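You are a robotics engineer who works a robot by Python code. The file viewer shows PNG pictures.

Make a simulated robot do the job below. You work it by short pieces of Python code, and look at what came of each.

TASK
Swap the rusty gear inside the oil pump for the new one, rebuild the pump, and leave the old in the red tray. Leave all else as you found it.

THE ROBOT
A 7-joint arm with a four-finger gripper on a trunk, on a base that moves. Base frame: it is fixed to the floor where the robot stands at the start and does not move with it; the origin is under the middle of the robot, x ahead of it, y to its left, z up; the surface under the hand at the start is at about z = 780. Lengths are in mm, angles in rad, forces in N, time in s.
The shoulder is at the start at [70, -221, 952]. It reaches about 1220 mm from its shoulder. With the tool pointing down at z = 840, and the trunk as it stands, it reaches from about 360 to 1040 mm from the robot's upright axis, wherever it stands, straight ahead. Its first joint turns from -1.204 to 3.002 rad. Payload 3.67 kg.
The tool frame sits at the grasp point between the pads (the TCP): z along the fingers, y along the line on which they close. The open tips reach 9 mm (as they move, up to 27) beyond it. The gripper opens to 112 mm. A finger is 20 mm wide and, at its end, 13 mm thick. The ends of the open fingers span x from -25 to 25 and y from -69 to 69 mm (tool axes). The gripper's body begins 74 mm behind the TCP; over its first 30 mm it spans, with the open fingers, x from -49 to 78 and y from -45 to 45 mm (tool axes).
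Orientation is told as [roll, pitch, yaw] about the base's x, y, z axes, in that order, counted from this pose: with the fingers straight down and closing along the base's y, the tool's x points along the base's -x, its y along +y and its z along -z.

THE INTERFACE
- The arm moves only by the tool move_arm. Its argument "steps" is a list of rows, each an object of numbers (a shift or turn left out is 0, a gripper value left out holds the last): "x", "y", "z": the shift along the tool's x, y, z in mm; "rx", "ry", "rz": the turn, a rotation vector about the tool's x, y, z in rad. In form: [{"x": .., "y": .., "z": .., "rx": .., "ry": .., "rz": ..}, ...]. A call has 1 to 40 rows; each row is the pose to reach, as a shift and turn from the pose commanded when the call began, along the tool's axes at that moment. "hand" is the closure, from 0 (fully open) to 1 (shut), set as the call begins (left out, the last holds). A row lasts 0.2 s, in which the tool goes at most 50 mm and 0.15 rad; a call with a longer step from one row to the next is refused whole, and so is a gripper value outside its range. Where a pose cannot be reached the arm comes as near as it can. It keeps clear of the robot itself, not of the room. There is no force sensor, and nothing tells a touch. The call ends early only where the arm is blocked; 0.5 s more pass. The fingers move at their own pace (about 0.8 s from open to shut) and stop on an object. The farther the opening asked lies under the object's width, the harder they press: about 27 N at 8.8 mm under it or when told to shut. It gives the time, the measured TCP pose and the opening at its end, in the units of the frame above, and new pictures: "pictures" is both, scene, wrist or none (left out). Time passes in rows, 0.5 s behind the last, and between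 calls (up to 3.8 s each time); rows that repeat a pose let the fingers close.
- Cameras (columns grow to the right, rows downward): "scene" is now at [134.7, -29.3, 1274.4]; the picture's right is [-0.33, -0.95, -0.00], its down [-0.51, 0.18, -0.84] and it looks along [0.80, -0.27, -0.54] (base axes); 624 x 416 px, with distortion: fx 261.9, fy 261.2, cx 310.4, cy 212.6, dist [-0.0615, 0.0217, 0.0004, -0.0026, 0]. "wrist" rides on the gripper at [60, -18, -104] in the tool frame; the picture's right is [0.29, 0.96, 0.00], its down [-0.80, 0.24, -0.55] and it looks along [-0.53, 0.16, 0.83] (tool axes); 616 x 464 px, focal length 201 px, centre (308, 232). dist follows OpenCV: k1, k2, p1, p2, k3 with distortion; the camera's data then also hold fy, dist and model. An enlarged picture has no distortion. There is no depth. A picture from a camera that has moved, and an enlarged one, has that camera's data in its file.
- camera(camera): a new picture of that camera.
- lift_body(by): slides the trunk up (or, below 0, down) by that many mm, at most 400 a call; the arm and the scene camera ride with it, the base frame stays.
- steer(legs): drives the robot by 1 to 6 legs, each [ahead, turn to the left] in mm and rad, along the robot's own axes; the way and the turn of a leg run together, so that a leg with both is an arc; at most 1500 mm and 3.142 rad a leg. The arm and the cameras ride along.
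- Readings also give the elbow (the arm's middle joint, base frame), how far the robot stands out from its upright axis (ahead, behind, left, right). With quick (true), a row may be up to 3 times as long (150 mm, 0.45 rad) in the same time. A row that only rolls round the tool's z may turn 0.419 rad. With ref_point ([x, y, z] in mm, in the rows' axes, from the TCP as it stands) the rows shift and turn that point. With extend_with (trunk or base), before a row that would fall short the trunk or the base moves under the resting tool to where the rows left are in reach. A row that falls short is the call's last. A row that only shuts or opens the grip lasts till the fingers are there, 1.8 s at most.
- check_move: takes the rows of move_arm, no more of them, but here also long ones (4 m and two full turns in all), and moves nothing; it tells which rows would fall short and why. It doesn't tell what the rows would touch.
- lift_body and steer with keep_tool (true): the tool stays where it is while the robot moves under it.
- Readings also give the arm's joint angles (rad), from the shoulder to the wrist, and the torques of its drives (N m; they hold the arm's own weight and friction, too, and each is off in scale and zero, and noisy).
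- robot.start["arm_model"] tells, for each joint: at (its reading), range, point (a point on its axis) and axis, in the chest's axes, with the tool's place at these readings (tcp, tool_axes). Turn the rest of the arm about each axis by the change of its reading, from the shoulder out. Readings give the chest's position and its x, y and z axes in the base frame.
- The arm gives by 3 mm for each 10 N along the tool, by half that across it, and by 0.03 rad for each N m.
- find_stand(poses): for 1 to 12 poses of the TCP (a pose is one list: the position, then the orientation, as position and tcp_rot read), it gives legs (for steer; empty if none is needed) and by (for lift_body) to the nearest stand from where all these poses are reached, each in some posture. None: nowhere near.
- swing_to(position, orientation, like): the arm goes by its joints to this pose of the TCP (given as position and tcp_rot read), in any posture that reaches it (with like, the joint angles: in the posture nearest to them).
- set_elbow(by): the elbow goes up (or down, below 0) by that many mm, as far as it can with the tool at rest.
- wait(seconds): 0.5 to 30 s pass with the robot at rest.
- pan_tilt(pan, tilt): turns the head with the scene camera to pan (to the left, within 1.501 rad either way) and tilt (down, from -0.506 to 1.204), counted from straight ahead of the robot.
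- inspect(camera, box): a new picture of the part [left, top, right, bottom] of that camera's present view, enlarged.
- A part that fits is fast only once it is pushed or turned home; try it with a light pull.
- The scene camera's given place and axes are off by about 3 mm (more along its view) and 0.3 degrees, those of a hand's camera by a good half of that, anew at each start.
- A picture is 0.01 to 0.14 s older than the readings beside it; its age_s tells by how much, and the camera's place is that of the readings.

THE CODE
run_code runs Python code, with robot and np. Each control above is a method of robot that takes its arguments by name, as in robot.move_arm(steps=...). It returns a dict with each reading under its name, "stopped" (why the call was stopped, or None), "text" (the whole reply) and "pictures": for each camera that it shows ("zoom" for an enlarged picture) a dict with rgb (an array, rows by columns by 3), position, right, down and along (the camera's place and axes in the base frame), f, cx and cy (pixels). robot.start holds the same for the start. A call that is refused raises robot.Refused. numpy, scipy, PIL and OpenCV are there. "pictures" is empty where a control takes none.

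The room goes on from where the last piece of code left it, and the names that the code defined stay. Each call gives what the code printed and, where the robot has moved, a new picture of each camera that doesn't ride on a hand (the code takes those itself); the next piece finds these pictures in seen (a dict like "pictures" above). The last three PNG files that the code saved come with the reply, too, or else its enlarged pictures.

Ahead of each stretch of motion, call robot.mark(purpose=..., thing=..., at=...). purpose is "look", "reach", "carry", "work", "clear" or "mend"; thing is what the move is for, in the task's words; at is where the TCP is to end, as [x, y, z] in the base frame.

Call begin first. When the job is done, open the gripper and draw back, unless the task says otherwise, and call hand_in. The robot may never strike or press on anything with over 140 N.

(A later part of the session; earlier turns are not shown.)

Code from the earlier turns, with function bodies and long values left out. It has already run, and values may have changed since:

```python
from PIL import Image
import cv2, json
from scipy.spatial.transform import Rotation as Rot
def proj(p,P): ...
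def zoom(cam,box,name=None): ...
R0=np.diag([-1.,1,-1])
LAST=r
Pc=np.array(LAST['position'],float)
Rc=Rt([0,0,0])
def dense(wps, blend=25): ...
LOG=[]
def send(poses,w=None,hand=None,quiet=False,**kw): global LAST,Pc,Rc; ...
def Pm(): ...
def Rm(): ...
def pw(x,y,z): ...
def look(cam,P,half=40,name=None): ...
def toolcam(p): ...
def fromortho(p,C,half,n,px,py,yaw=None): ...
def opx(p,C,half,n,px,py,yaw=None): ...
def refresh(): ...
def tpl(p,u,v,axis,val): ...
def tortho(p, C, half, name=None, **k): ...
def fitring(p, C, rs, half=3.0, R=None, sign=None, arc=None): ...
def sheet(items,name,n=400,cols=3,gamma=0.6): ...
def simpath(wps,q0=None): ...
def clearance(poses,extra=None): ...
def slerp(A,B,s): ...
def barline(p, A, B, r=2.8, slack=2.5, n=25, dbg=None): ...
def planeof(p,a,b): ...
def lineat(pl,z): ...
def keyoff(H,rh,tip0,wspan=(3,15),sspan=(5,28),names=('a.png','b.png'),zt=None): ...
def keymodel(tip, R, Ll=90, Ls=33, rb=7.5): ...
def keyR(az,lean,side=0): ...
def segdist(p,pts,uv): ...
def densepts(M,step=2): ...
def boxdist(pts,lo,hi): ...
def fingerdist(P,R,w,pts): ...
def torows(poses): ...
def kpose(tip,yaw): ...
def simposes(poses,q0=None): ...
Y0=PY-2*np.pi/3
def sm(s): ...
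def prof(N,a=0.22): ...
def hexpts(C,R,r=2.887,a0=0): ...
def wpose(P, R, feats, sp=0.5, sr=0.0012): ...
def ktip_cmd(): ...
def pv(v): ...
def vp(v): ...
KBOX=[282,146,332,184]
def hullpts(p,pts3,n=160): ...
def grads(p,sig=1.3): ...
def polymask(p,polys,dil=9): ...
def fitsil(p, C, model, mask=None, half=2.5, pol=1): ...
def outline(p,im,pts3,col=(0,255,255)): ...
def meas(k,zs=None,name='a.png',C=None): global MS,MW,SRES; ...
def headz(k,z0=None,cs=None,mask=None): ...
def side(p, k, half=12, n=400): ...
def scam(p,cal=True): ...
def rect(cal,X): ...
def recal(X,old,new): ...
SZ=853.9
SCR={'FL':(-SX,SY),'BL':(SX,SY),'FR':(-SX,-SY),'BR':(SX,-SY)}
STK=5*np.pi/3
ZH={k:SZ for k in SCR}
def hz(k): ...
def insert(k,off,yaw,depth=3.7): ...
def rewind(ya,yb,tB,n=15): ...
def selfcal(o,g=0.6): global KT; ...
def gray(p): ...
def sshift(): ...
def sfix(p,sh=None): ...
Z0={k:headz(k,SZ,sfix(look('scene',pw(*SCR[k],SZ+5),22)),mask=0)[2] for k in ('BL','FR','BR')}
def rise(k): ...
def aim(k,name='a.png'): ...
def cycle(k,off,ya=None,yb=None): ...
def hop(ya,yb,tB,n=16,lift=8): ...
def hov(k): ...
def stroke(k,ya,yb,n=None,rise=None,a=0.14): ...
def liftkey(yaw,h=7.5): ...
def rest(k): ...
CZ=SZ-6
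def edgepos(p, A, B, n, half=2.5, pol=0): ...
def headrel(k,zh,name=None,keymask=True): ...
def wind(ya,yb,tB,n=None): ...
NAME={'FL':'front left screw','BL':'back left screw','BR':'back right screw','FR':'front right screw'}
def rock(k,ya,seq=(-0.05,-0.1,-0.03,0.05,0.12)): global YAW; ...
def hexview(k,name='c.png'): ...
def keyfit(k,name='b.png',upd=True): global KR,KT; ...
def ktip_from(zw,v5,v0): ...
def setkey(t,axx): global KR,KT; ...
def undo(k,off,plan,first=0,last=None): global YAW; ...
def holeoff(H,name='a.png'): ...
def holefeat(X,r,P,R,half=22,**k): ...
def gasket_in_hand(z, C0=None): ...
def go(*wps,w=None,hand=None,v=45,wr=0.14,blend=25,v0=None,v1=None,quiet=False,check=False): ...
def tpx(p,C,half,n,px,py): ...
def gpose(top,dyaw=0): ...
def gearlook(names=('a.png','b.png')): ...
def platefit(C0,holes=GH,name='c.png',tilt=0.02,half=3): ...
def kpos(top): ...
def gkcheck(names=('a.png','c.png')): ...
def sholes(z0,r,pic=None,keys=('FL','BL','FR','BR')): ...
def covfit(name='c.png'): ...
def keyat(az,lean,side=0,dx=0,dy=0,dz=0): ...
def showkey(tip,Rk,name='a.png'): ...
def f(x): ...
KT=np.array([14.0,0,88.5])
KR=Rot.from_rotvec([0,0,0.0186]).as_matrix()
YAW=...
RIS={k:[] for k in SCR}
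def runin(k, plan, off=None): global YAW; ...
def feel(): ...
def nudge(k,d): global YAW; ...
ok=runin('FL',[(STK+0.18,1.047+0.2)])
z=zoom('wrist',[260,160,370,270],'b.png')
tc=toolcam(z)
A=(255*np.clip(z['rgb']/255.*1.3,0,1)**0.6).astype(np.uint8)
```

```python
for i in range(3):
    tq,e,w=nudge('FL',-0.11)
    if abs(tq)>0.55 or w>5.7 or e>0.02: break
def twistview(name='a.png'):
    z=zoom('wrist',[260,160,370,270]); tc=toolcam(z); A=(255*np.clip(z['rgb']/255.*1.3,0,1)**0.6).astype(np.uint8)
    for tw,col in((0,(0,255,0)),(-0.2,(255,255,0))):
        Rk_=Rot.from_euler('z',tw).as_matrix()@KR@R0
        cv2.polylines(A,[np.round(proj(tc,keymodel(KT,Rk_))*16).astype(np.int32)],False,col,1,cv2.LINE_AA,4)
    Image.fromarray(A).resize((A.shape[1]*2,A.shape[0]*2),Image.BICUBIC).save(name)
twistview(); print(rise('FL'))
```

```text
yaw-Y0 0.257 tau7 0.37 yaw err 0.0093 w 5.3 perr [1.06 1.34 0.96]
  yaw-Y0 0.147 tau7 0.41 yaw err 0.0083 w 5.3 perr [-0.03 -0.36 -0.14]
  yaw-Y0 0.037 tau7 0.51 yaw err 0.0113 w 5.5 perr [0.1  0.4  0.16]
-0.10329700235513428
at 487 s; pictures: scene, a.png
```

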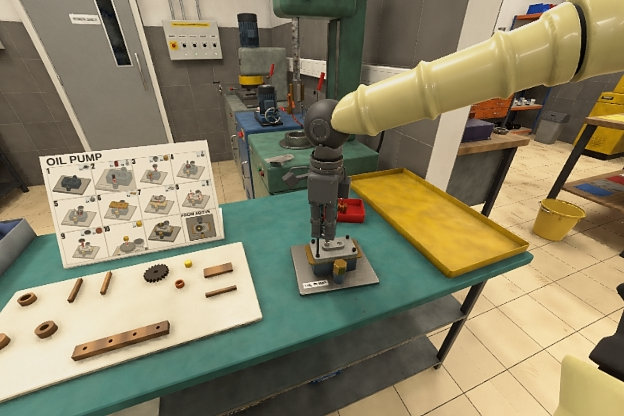

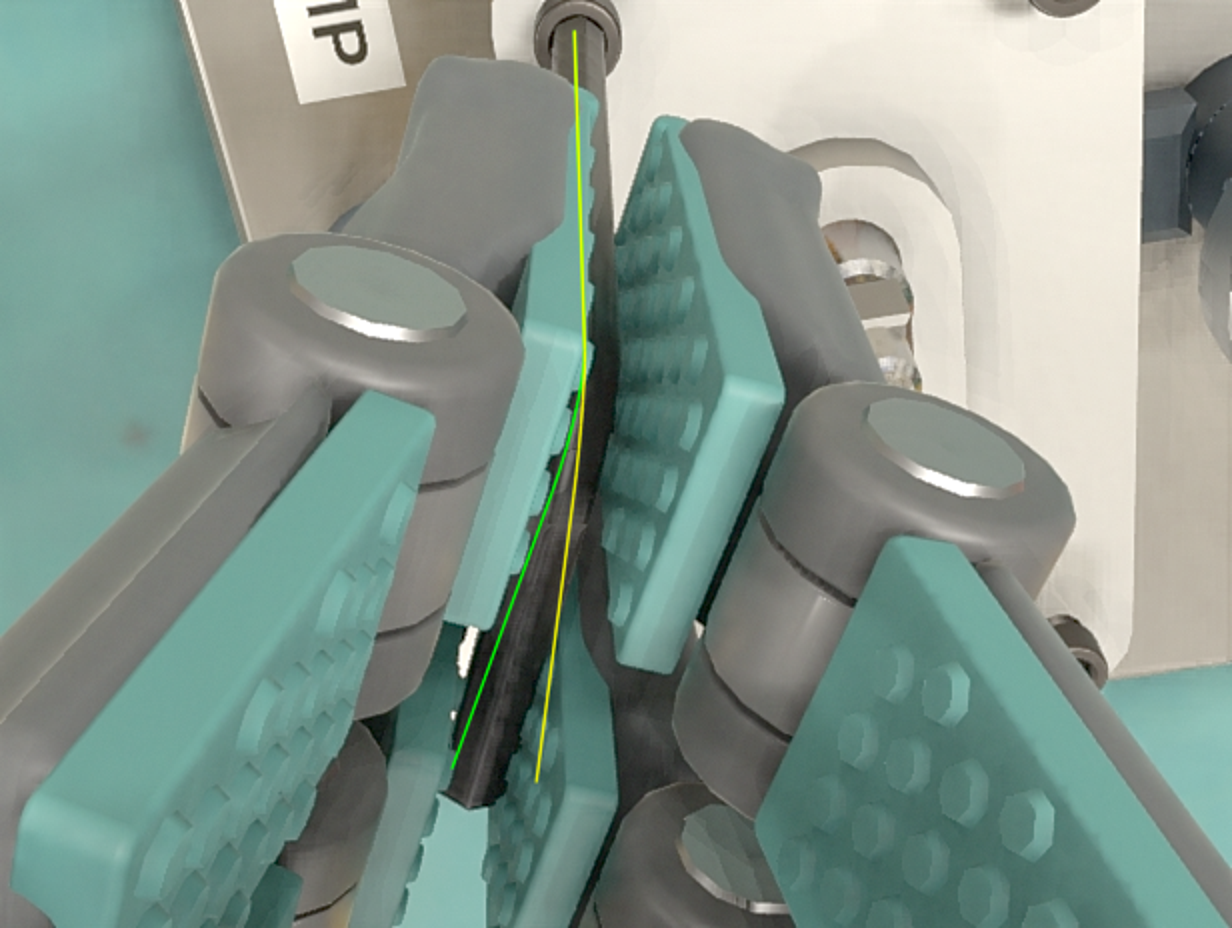

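```python
for r in LOG:
    if 'position' in r and 52<r['t']<75: print(r['t'],r['position'],'yaw-Y0 %.3f'%(((r['tcp_rot'][2]-0.0186-Y0+0.5)%(2*np.pi))-0.5),r['joint angles'][-1],r['joint torques'][-1],r['gripper_width'])
items=[]
for k in ['FL','BL','FR','BR']:
    z=look('scene',pw(*SCR[k],ZH[k]),14); cs=sfix(z); print(k,headz(k,ZH[k],cs)-[0,0,Z0[k]])
z=look('scene',pw(0,0,840),60,'a.png'); cs=sfix(z)
A=z['rgb'].copy()
cv2.polylines(A,[np.round(proj(cs,np.array([pw(x,y,CZ+0.5) for x,y in[(-36,-56),(36,-56),(36,56),(-36,56)]]))*16).astype(np.int32)],True,(0,255,0),1,cv2.LINE_AA,4); Image.fromarray(A).resize((1248,828),Image.BICUBIC).save('a.png')
```

```text
52.6 [700.0, 141.0, 919.4] yaw-Y0 -0.330 -2.023 0.1 28.0
54.4 [706.8, 143.6, 878.5] yaw-Y0 -0.370 -1.96 -0.05 28.0
54.9 [706.5, 143.9, 877.5] yaw-Y0 -0.370 -1.963 0.03 5.3
60.4 [772.8, -215.4, 950.5] yaw-Y0 -0.019 2.684 -0.08 5.3
61.5 [772.5, -212.1, 946.0] yaw-Y0 0.001 2.676 0.01 5.3
62.5 [770.6, -215.2, 944.9] yaw-Y0 0.001 2.674 -0.05 5.3
64.0 [772.3, -214.0, 940.0] yaw-Y0 0.001 2.67 -0.02 5.3
65.7 [776.7, -217.0, 940.8] yaw-Y0 0.353 2.419 -0.02 5.3
68.6 [795.1, -205.5, 939.4] yaw-Y0 2.099 0.991 -0.02 5.3
73.6 [766.1, -202.7, 940.8] yaw-Y0 5.239 -1.918 0.04 5.3
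FL [-26.08  45.65   0.03]
BL [25.91 45.58  3.96]
FR [-26.07 -46.17   3.78]
BR [ 25.89 -46.27   3.63]
at 487 s; pictures: a.png
```

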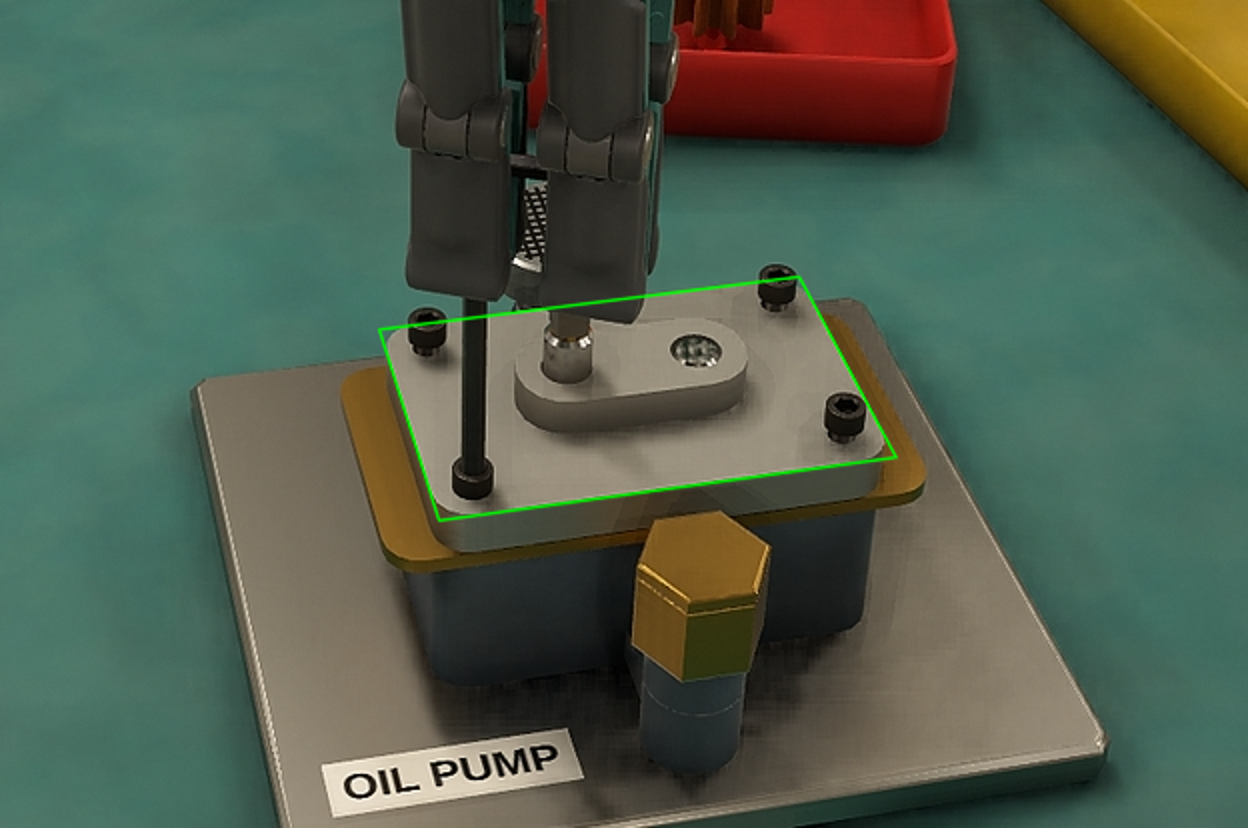

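```python
nudge('FL',0.07); twistview()
```

```text
yaw-Y0 0.107 tau7 0.15 yaw err -0.0067 w 5.3 perr [-0.08  0.38 -0.54]
at 488 s; pictures: scene, a.png
```

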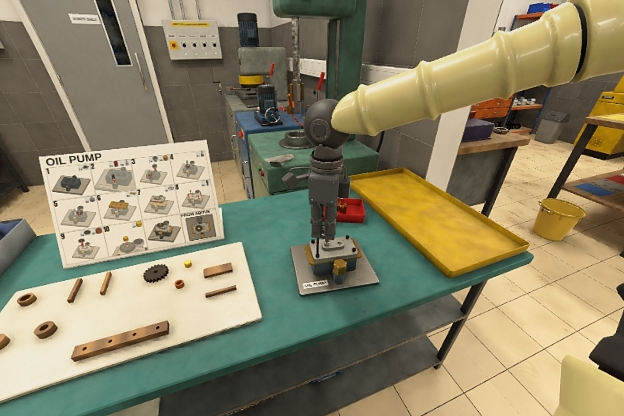

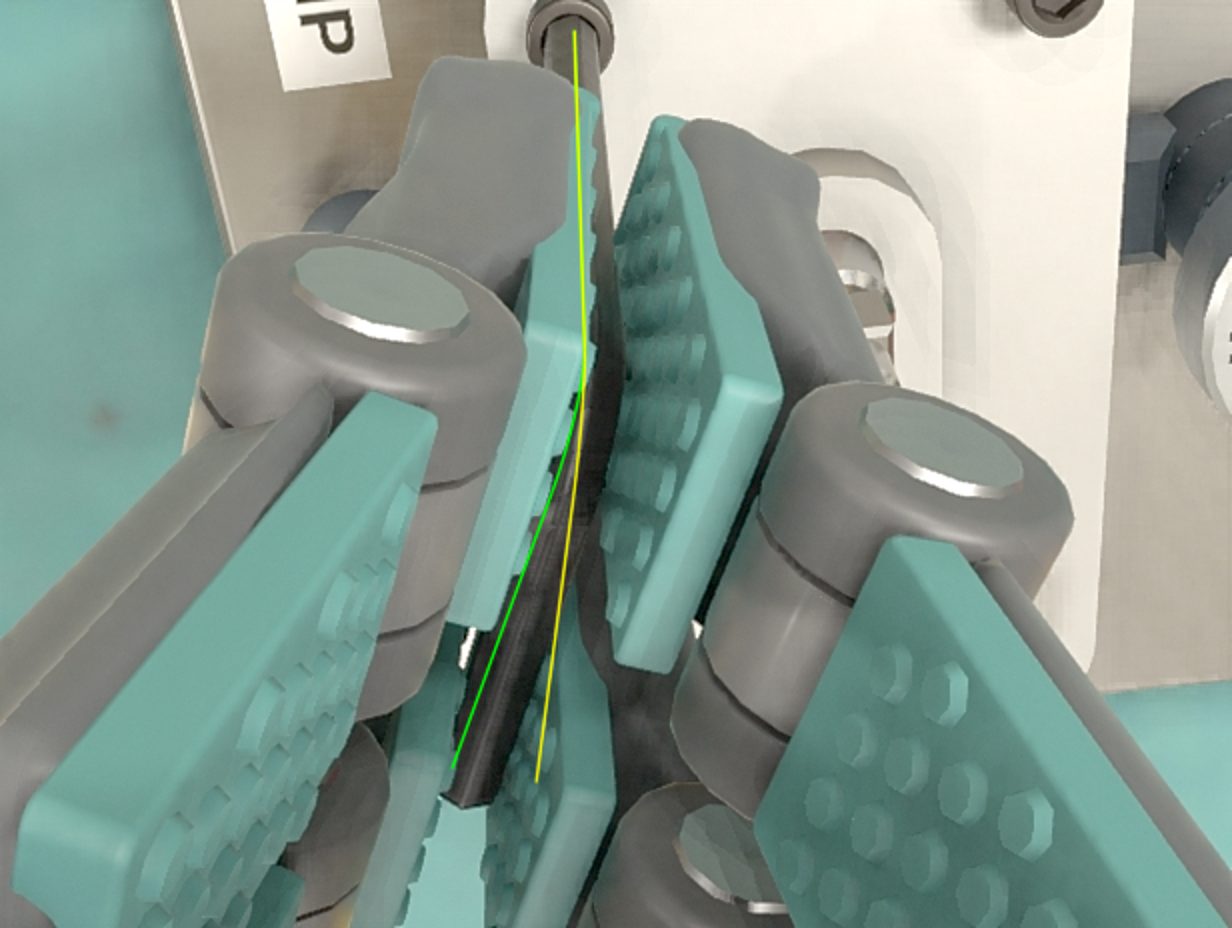

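```python
def route(via,ya,yb,n=18,back=0.015):
    # lift the key out, then carry its tip along the via points (last one is the hover) while the hand winds
    tA=ktip_cmd(); poses=[kpose(tA+[0,0,dz],ya+back) for dz in (1.5,4,7.5)]
    W=[(tA+[0,0,7.5],np.eye(3))]+[(np.array(v,float),np.eye(3)) for v in via]
    D=np.array([d[0] for d in dense(W,12)]); S=np.r_[0,np.cumsum(np.linalg.norm(np.diff(D,axis=0),axis=1))]
    for s in prof(n,0.18):
        u=sm(s)*0.5+0.5*s; t=np.array([np.interp(u*S[-1],S,D[:,i]) for i in range(3)]); poses.append(kpose(t,ya+back+(yb-ya-back)*s))
    o=simposes(poses); print('q7 end',o[-1][6],'ikerr',o[:,7].max())
    send(poses,quick=True)
ZH['FL']=SZ-0.1
k='BR'; TH={'BR':0.63}
robot.mark(purpose='reach',thing=NAME[k],at=list(kpose(hov(k),Y0+STK+TH[k])[0]))
route([pw(-26,40,870),pw(-20,-5,871),pw(22,-42,869),hov(k)+[0,0,2.0]],YAW,Y0+STK+TH[k],n=19); YAW=Y0+STK+TH[k]
hexview(k); off=aim(k)
```

```text
q7 end -2.7293180470590737 ikerr 9.636772360835456e-05
t 492.5 P [ 809.5 -307.6  951.2] rot [-0.002, 0.0, -2.625] w 5.3 | err [ 1.06 -0.22 -0.1 ] [ 1.74  0.99 -3.51] | stop None
   q [2.18, 1.093, 1.299, 2.037, -1.201, -1.695, -2.73] tau [31.2, -16.12, 16.98, -5.91, -0.01, 0.07, 0.07]
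BR tip-socket (pump frame) [0.83 0.02 4.5 ] scene y resid -0.65 cmd tip [ 25.4 -46.2 862.8] scene head [ 26.35 -46.2  858.  ] q 0.156 0.184
at 492 s; pictures: scene, c.png, a.png
```

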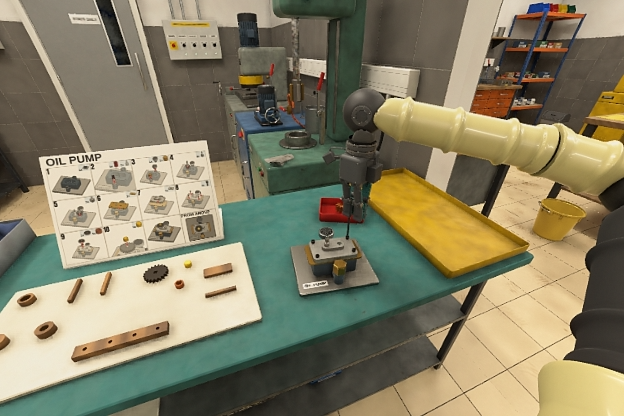

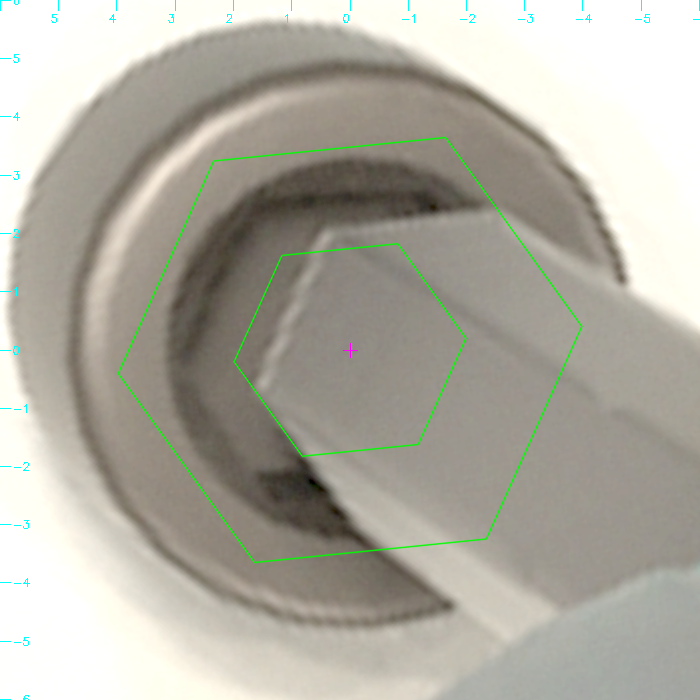

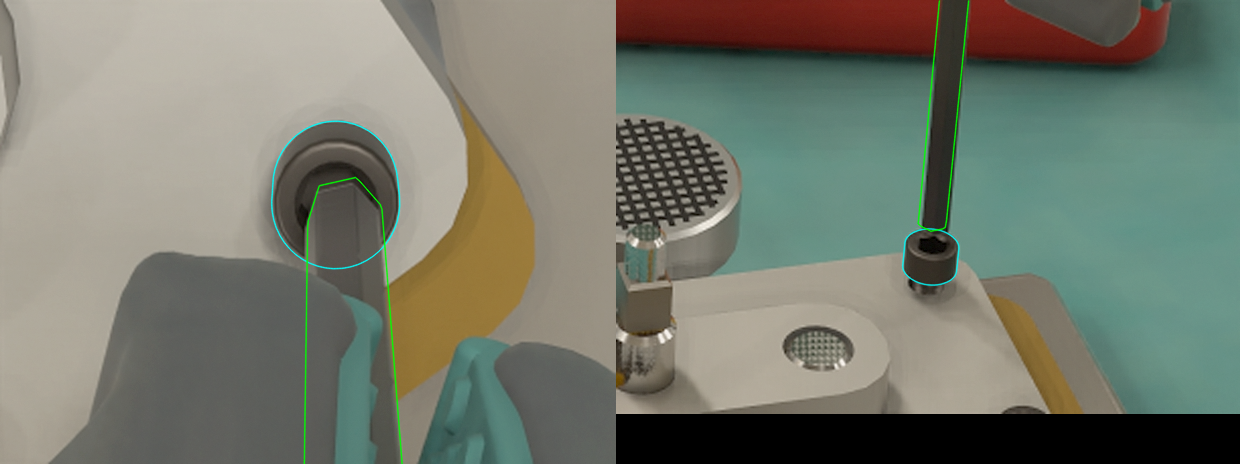

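```python
zw=zoom('wrist',KBOX); t=ktip_from(zw,(318,190.5),(354,182.5)); print(KT,t); setkey(t,-0.006)
off=aim(k,'c.png'); TH[k]=0.55
robot.mark(purpose='work',thing=NAME[k],at=list(kpose(pw(*SCR[k],SZ),Y0+0.8)[0]))
ZH[k]=SZ+4.0
ok=runin(k,[(STK+TH[k],0.4)]+[(STK+0.43,0.4)]*3,off); print(ok,RIS)
```

```text
[13.07 -0.02 88.5 ] [12.66  0.   88.5 ]
BR tip-socket (pump frame) [ 0.52 -0.25  4.5 ] scene y resid -0.26 cmd tip [ 25.09 -46.47 862.8 ] scene head [ 26.37 -46.21 858.  ] q 0.157 0.182
BR tip-socket (pump frame) [-0.09 -0.3  -3.27] scene y resid 0.23 cmd tip [ 24.71 -46.02 854.6 ] scene head [ 26.43 -46.55 857.9 ] q 0.149 0.174
t 499.7 P [ 818.  -313.2  942.3] rot [-0.003, 0.008, -1.801] w 5.3 | err [0.94 0.51 0.13] [2.65 2.51 3.32] | stop None
   q [2.632, 0.935, 0.688, 2.025, -1.038, -1.4, 2.576] tau [28.88, -20.38, 15.71, -9.22, -0.36, -0.25, -0.06]
>>> BR 0 rise 3.09 expected 3.15
t 503.4 P [ 808.3 -305.7  947.7] rot [-0.003, 0.006, -2.822] w 5.3 | err [ 1.09 -0.62 -0.57] [ 2.9   0.96 -0.49] | stop None
   q [2.189, 1.094, 1.292, 2.046, -1.201, -1.682, -2.527] tau [31.75, -15.35, 18.19, -6.19, -0.13, 0.22, 0.13]
BR tip-socket (pump frame) [0.67 0.1  2.87] scene y resid -0.17 cmd tip [ 25.4  -46.2  859.85] scene head [ 26.27 -46.03 857.05] q 0.158 0.171
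BR tip-socket (pump frame) [-0.15 -0.13 -3.19] scene y resid 0.20 cmd tip [ 24.85 -46.18 853.28] scene head [ 26.36 -46.16 857.05] q 0.147 0.167
t 510.2 P [ 818.8 -313.1  941.6] rot [-0.002, 0.006, -1.802] w 5.3 | err [1.74 0.66 0.74] [0.47 2.   2.31] | stop None
   q [2.616, 0.946, 0.714, 2.023, -1.047, -1.417, 2.587] tau [28.09, -21.51, 16.53, -8.69, -0.2, 0.06, -0.08]
>>> BR 1 rise 2.31 expected 2.31
t 514.0 P [ 807.9 -304.6  945.4] rot [-0.001, 0.007, -2.825] w 5.3 | err [ 0.73  0.5  -2.04] [ 1.32 -0.62 -3.5 ] | stop None
   q [2.171, 1.096, 1.309, 2.049, -1.21, -1.688, -2.52] tau [31.11, -15.67, 17.46, -5.73, -0.17, 0.21, -0.02]
BR tip-socket (pump frame) [0.49 0.36 1.82] scene y resid -0.35 cmd tip [ 25.4  -46.2  859.01] scene head [ 26.21 -46.07 856.21] q 0.157 0.186
BR tip-socket (pump frame) [ 0.18 -0.01 -3.56] scene y resid -0.11 cmd tip [ 25.17 -46.32 853.5 ] scene head [ 26.25 -46.23 856.21] q 0.145 0.186
t 521.1 P [ 817.5 -313.5  939.9] rot [-0.001, 0.005, -1.797] w 5.3 | err [ 0.41  0.22 -1.18] [-0.73  1.26  7.3 ] | stop None
   q [2.597, 0.956, 0.737, 2.026, -1.061, -1.428, 2.594] tau [28.37, -21.57, 16.69, -8.75, 0.05, 0.44, 0.02]
>>> BR 2 rise 1.53 expected 1.48
t 525.0 P [ 808.  -304.9  945.6] rot [-0.002, 0.004, -2.823] w 5.3 | err [ 0.79  0.21 -1.  ] [ 1.32  2.54 -1.5 ] | stop None
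   q [2.168, 1.096, 1.316, 2.049, -1.21, -1.695, -2.519] tau [31.76, -14.92, 17.36, -6.42, -0.16, 0.07, 0.08]
BR tip-socket (pump frame) [-1.17 -0.68  2.22] scene y resid -0.24 cmd tip [ 25.4  -46.2  858.18] scene head [ 26.65 -45.92 855.38] q 0.164 0.194
BR tip-socket (pump frame) [ 1.86  1.   -3.55] scene y resid -1.65 cmd tip [ 26.74 -45.35 852.26] scene head [ 26.4  -46.27 855.38] q 0.133 0.189
t 531.9 P [ 817.5 -313.2  940. ] rot [0.003, 0.01, -1.801] w 5.3 | err [0.31 0.01 0.16] [ 3.22 -3.78  3.27] | stop None
   q [2.588, 0.967, 0.75, 2.028, -1.068, -1.431, 2.601] tau [28.97, -20.73, 16.42, -8.02, -0.15, 0.07, -0.01]
>>> BR 3 rise 0.75 expected 0.65
True {'FL': [3.24, np.float64(2.39), np.float64(1.57), np.float64(0.63), np.float64(0.04)], 'BL': [], 'FR': [], 'BR': [np.float64(3.09), np.float64(2.31), np.float64(1.53), np.float64(0.75)]}
at 532 s; pictures: scene, c.png, a.png, b.png
```

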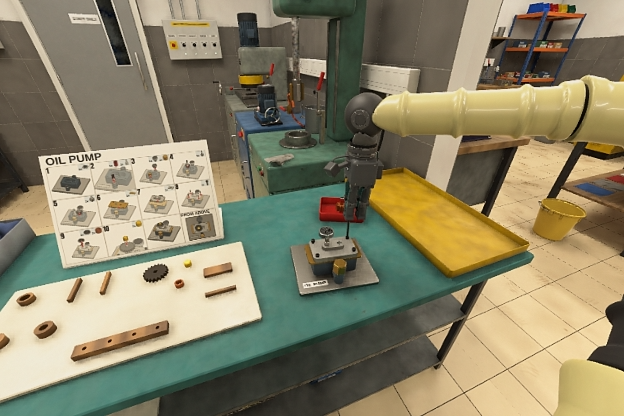

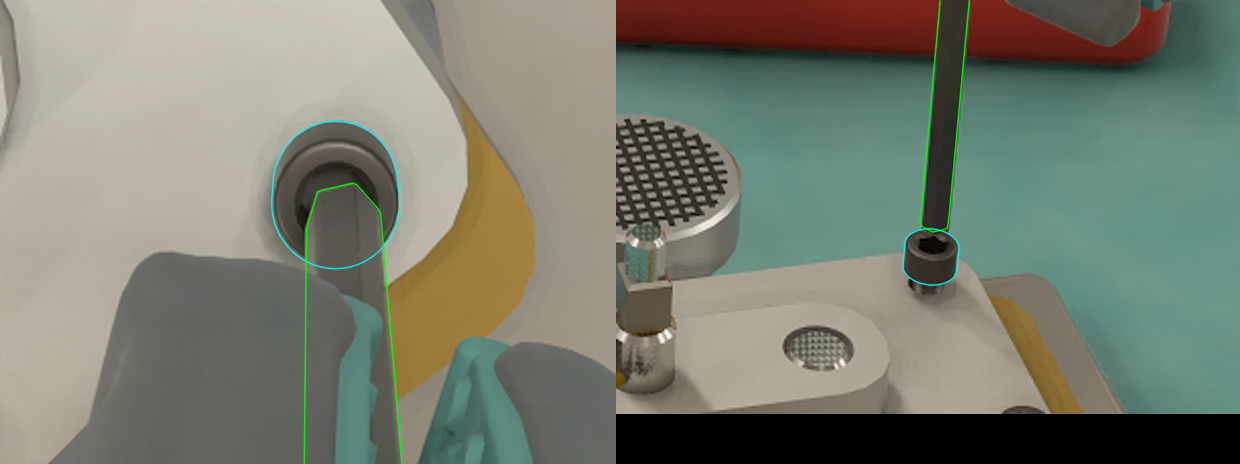

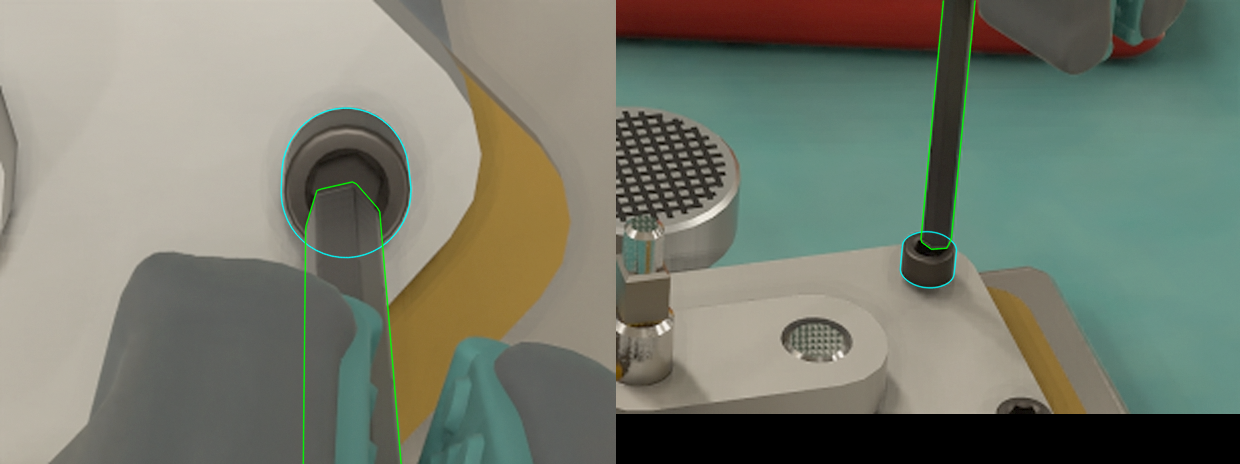

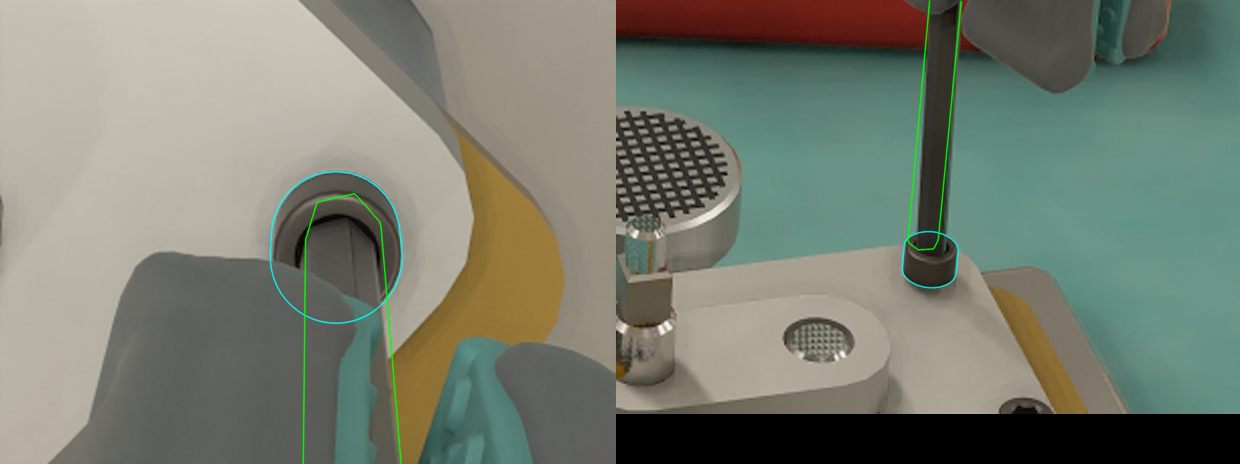

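```python
o=meas(k,ZH[k],'a.png'); print(KT, Rc.T@o); twistview('b.png')
```

```text
BR tip-socket (pump frame) [ 0.2   0.14 -3.42] scene y resid -0.23 cmd tip [ 25.7  -46.1  851.42] scene head [ 26.39 -46.07 854.55] q 0.165 0.219
[12.2  -0.05 88.5 ] [0.14 0.19 3.42]
at 532 s; pictures: a.png, b.png
```

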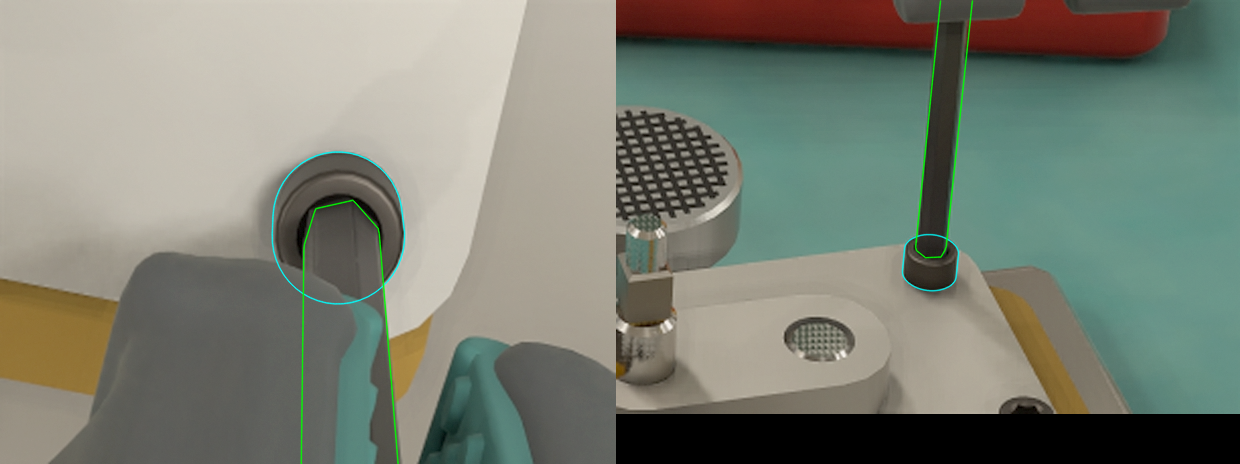

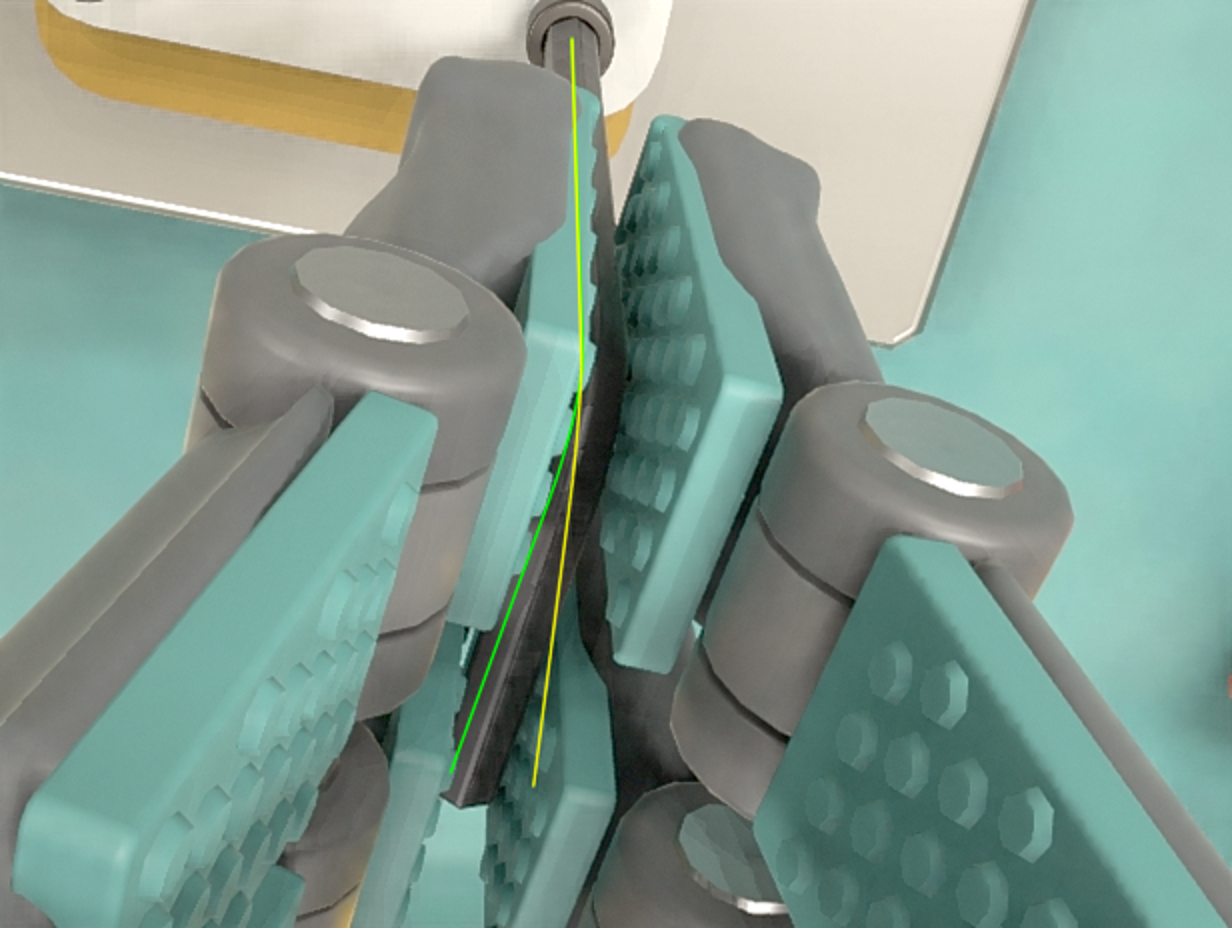

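```python
selfcal(o,0.6); setkey(KT,-0.012)
_aim=aim
def aim(k,name='a.png'):
    off=_aim(k,name); d=np.linalg.norm(off[:2])
    if d>0.5: off[:2]*=(0.5+0.5*(d-0.5))/d
    return off
def tighten(k,a,seat):
    # last stroke from Y0+a; the head should meet the cover at Y0+seat
    global YAW
    ya=Y0+a; rewind(YAW,ya,hov(k),n=15); YAW=ya; off=aim(k); o=insert(k,off,ya)
    if o[2]>-2.0: print('NOT IN'); return False
    selfcal(o,0.25); yb=Y0+seat-0.5; stroke(k,ya,yb,n=int(np.ceil((ya-yb)/0.19)),a=0.2); YAW=yb; ZH[k]=SZ-0.05
    tq,e,w=feel(); print('after stroke',tq,e,w,'rise',rise(k))
    for i in range(4):
        if tq>0.44 or w>5.5 or YAW-Y0<0.1: break
        d=float(np.clip((0.49-tq)/0.55,0.1,0.45)); tq,e,w=nudge(k,-min(d,YAW-Y0))
    print('rise',rise(k)); return tq>0.42
ZH[k]=SZ+0.68
print(tighten(k,STK+0.43,1.60))
```

```text
t 535.7 P [ 808.7 -305.2  944.5] rot [0.001, 0.009, -2.82] w 5.3 | err [ 1.37 -0.04 -1.23] [-1.79  2.57  1.48] | stop None
   q [2.155, 1.1, 1.325, 2.051, -1.22, -1.691, -2.522] tau [31.1, -14.79, 17.94, -5.89, -0.08, 0.2, 0.11]
BR tip-socket (pump frame) [ 0.6  -0.42  1.81] scene y resid -0.04 cmd tip [ 25.4  -46.2  857.38] scene head [ 26.39 -45.87 854.58] q 0.165 0.218
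BR tip-socket (pump frame) [-0.21  0.06 -2.88] scene y resid 0.05 cmd tip [ 24.92 -45.82 851.87] scene head [ 26.33 -46.08 854.58] q 0.163 0.215
t 542.7 P [ 827.7 -312.   939.1] rot [-0.001, 0.011, -1.092] w 5.3 | err [ 1.57  0.55 -0.39] [-1.4   0.53 12.31] | stop None
   q [2.489, 0.995, 0.867, 2.005, -1.103, -1.489, 1.913] tau [29.9, -19.6, 16.63, -9.36, -0.47, 0.37, 0.26]
after stroke 0.26 0.01230699008885117 5.3 rise 0.15986888908742003
  yaw-Y0 0.682 tau7 0.59 yaw err 0.0215 w 5.3 perr [ 0.46  0.09 -0.49]
rise 0.09185617625712439
True
at 544 s; pictures: scene, a.png, b.png
```

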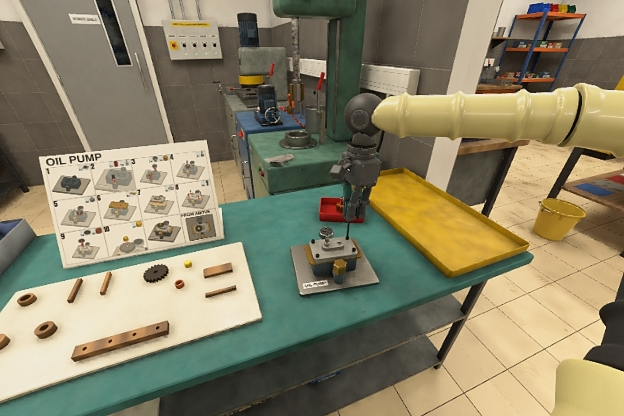

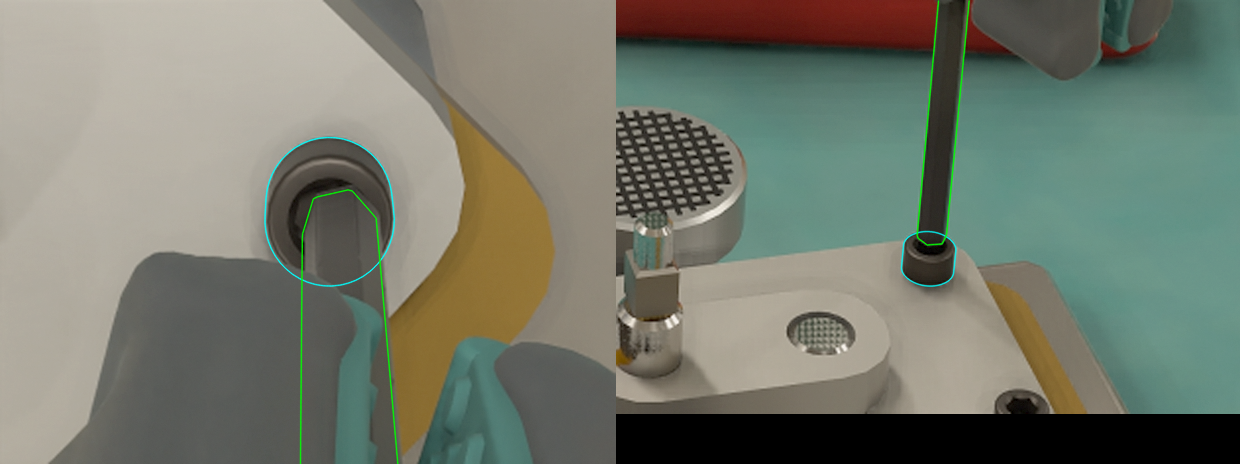

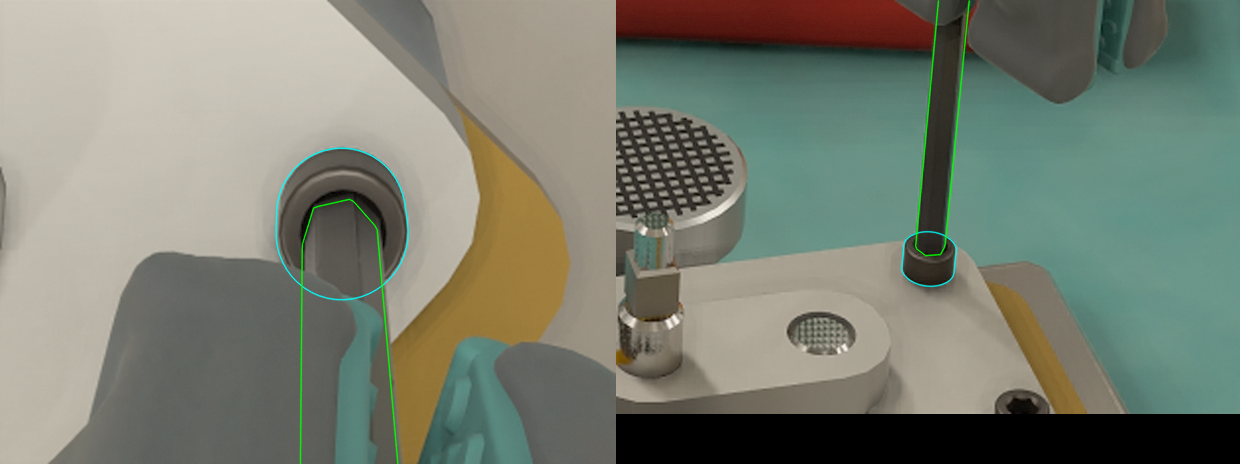

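```python
def route(via,ya,yb,n=18,back=0.09):
    tA=ktip_cmd(); poses=[kpose(tA+[0,0,dz],ya+back) for dz in (0,1.2,4,7.5)]
    W=[(tA+[0,0,7.5],np.eye(3))]+[(np.array(v,float),np.eye(3)) for v in via]
    D=np.array([d[0] for d in dense(W,12)]); S=np.r_[0,np.cumsum(np.linalg.norm(np.diff(D,axis=0),axis=1))]
    for s in prof(n,0.18):
        u=sm(s)*0.5+0.5*s; t=np.array([np.interp(u*S[-1],S,D[:,i]) for i in range(3)]); poses.append(kpose(t,ya+back+(yb-ya-back)*s))
    o=simposes(poses); print('q7 end',o[-1][6],'ikerr',o[:,7].max())
    send(poses,quick=True)
k='FR'; TH[k]=0.21; ZH[k]=SZ+4.0
robot.mark(purpose='reach',thing=NAME[k],at=list(kpose(hov(k),Y0+STK+TH[k])[0]))
route([pw(22,-46,868),pw(-22,-46,868),hov(k)+[0,0,1.5]],YAW,Y0+STK+TH[k],n=15); YAW=Y0+STK+TH[k]
hexview(k); off=aim(k); zw=zoom('wrist',KBOX,'b.png')
```

```text
q7 end -2.2245439469633363 ikerr 9.921941204419916e-05
t 548.0 P [ 756.3 -296.4  950.2] rot [-0.001, 0.012, -3.042] w 5.5 | err [ 1.24 -0.66 -0.35] [ 1.11  0.11 -0.49] | stop None
   q [2.194, 1.145, 1.34, 2.164, -1.18, -1.705, -2.224] tau [28.23, -16.41, 16.77, -7.03, -0.06, 0.07, 0.0]
FR tip-socket (pump frame) [0.38 0.33 4.01] scene y resid 0.27 cmd tip [-26.6 -46.2 862.2] scene head [-25.83 -46.26 857.9 ] q 0.146 0.195
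at 548 s; pictures: scene, c.png, a.png, b.png
```

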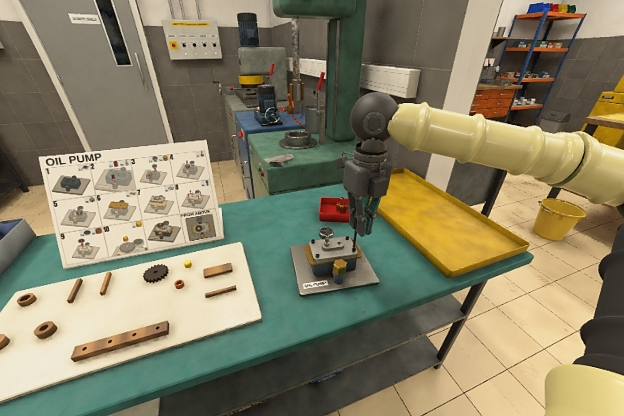

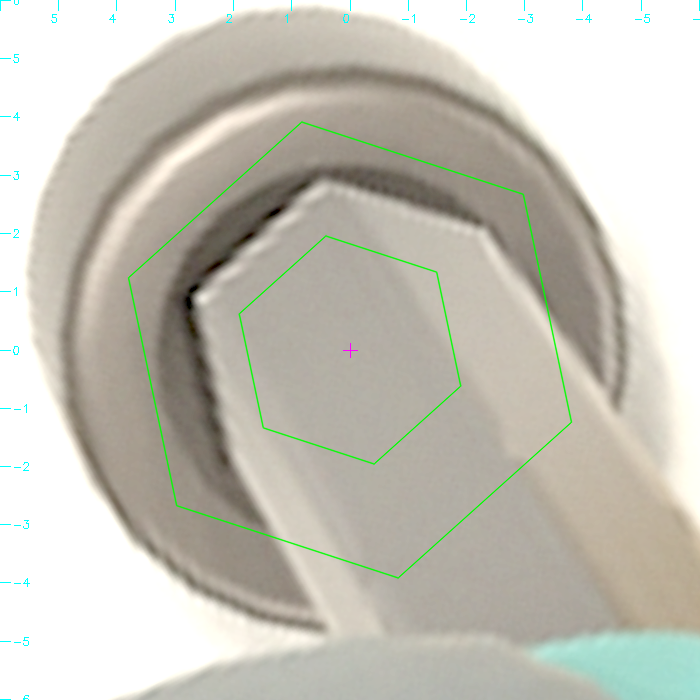

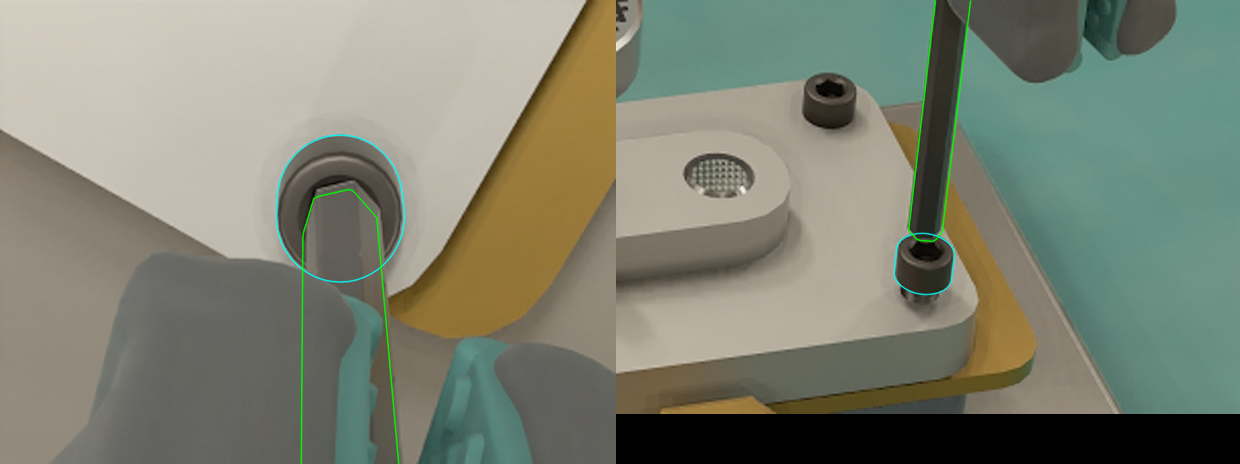

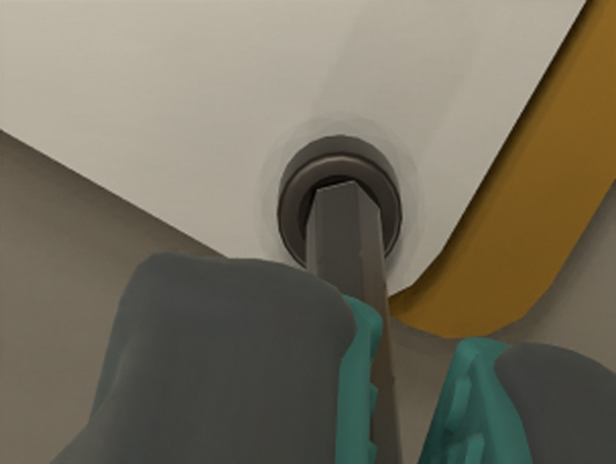

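```python
t=ktip_from(zw,(317,189),(354,181)); print(KT,t); setkey(t,-0.005)
_selfcal=selfcal
def selfcal(o,g=0.0): _selfcal(np.clip(o,-0.5,0.5),0.08)
off=aim(k,'c.png')
robot.mark(purpose='work',thing=NAME[k],at=list(kpose(pw(*SCR[k],SZ),Y0+0.4)[0]))
ok=runin(k,[(STK+TH[k],0.45)]+[(STK+0.48,0.45)]*3,off); print(ok,RIS[k])
```

```text
[12.14 -0.13 88.5 ] [12.75 -0.06 88.47]
FR tip-socket (pump frame) [1.01 0.4  4.02] scene y resid 0.33 cmd tip [-25.99 -46.12 862.21] scene head [-25.76 -46.27 857.9 ] q 0.145 0.200
FR tip-socket (pump frame) [ 0.26 -0.01 -2.93] scene y resid -0.04 cmd tip [-26.87 -46.53 854.49] scene head [-25.88 -46.   857.9 ] q 0.139 0.183
t 555.1 P [ 767.6 -307.   941.1] rot [-0.005, 0.009, -1.755] w 5.5 | err [ 1.44  0.2  -1.02] [ 4.86  4.23 -0.67] | stop None
   q [2.588, 1.056, 0.829, 2.14, -1.089, -1.501, 2.642] tau [27.02, -22.48, 16.56, -8.33, -0.36, 0.02, 0.0]
>>> FR 0 rise 3.16 expected 3.21
t 558.9 P [ 756.4 -298.6  946.9] rot [-0.003, 0.006, -2.77] w 5.5 | err [ 0.47  0.53 -1.44] [3.2  0.17 1.51] | stop None
   q [2.173, 1.152, 1.361, 2.161, -1.182, -1.716, -2.499] tau [28.5, -15.67, 17.02, -7.17, 0.08, 0.14, 0.04]
FR tip-socket (pump frame) [-0.18 -0.53  1.21] scene y resid 0.08 cmd tip [-26.6  -46.2  859.91] scene head [-25.78 -45.97 857.11] q 0.136 0.195
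FR tip-socket (pump frame) [ 0.27  0.09 -1.95] scene y resid -0.02 cmd tip [-26.47 -45.73 855.  ] scene head [-25.82 -46.   857.11] q 0.133 0.198
NOT IN, stroke 1
False [np.float64(3.16)]
at 560 s; pictures: scene, c.png, a.png, b.png
```

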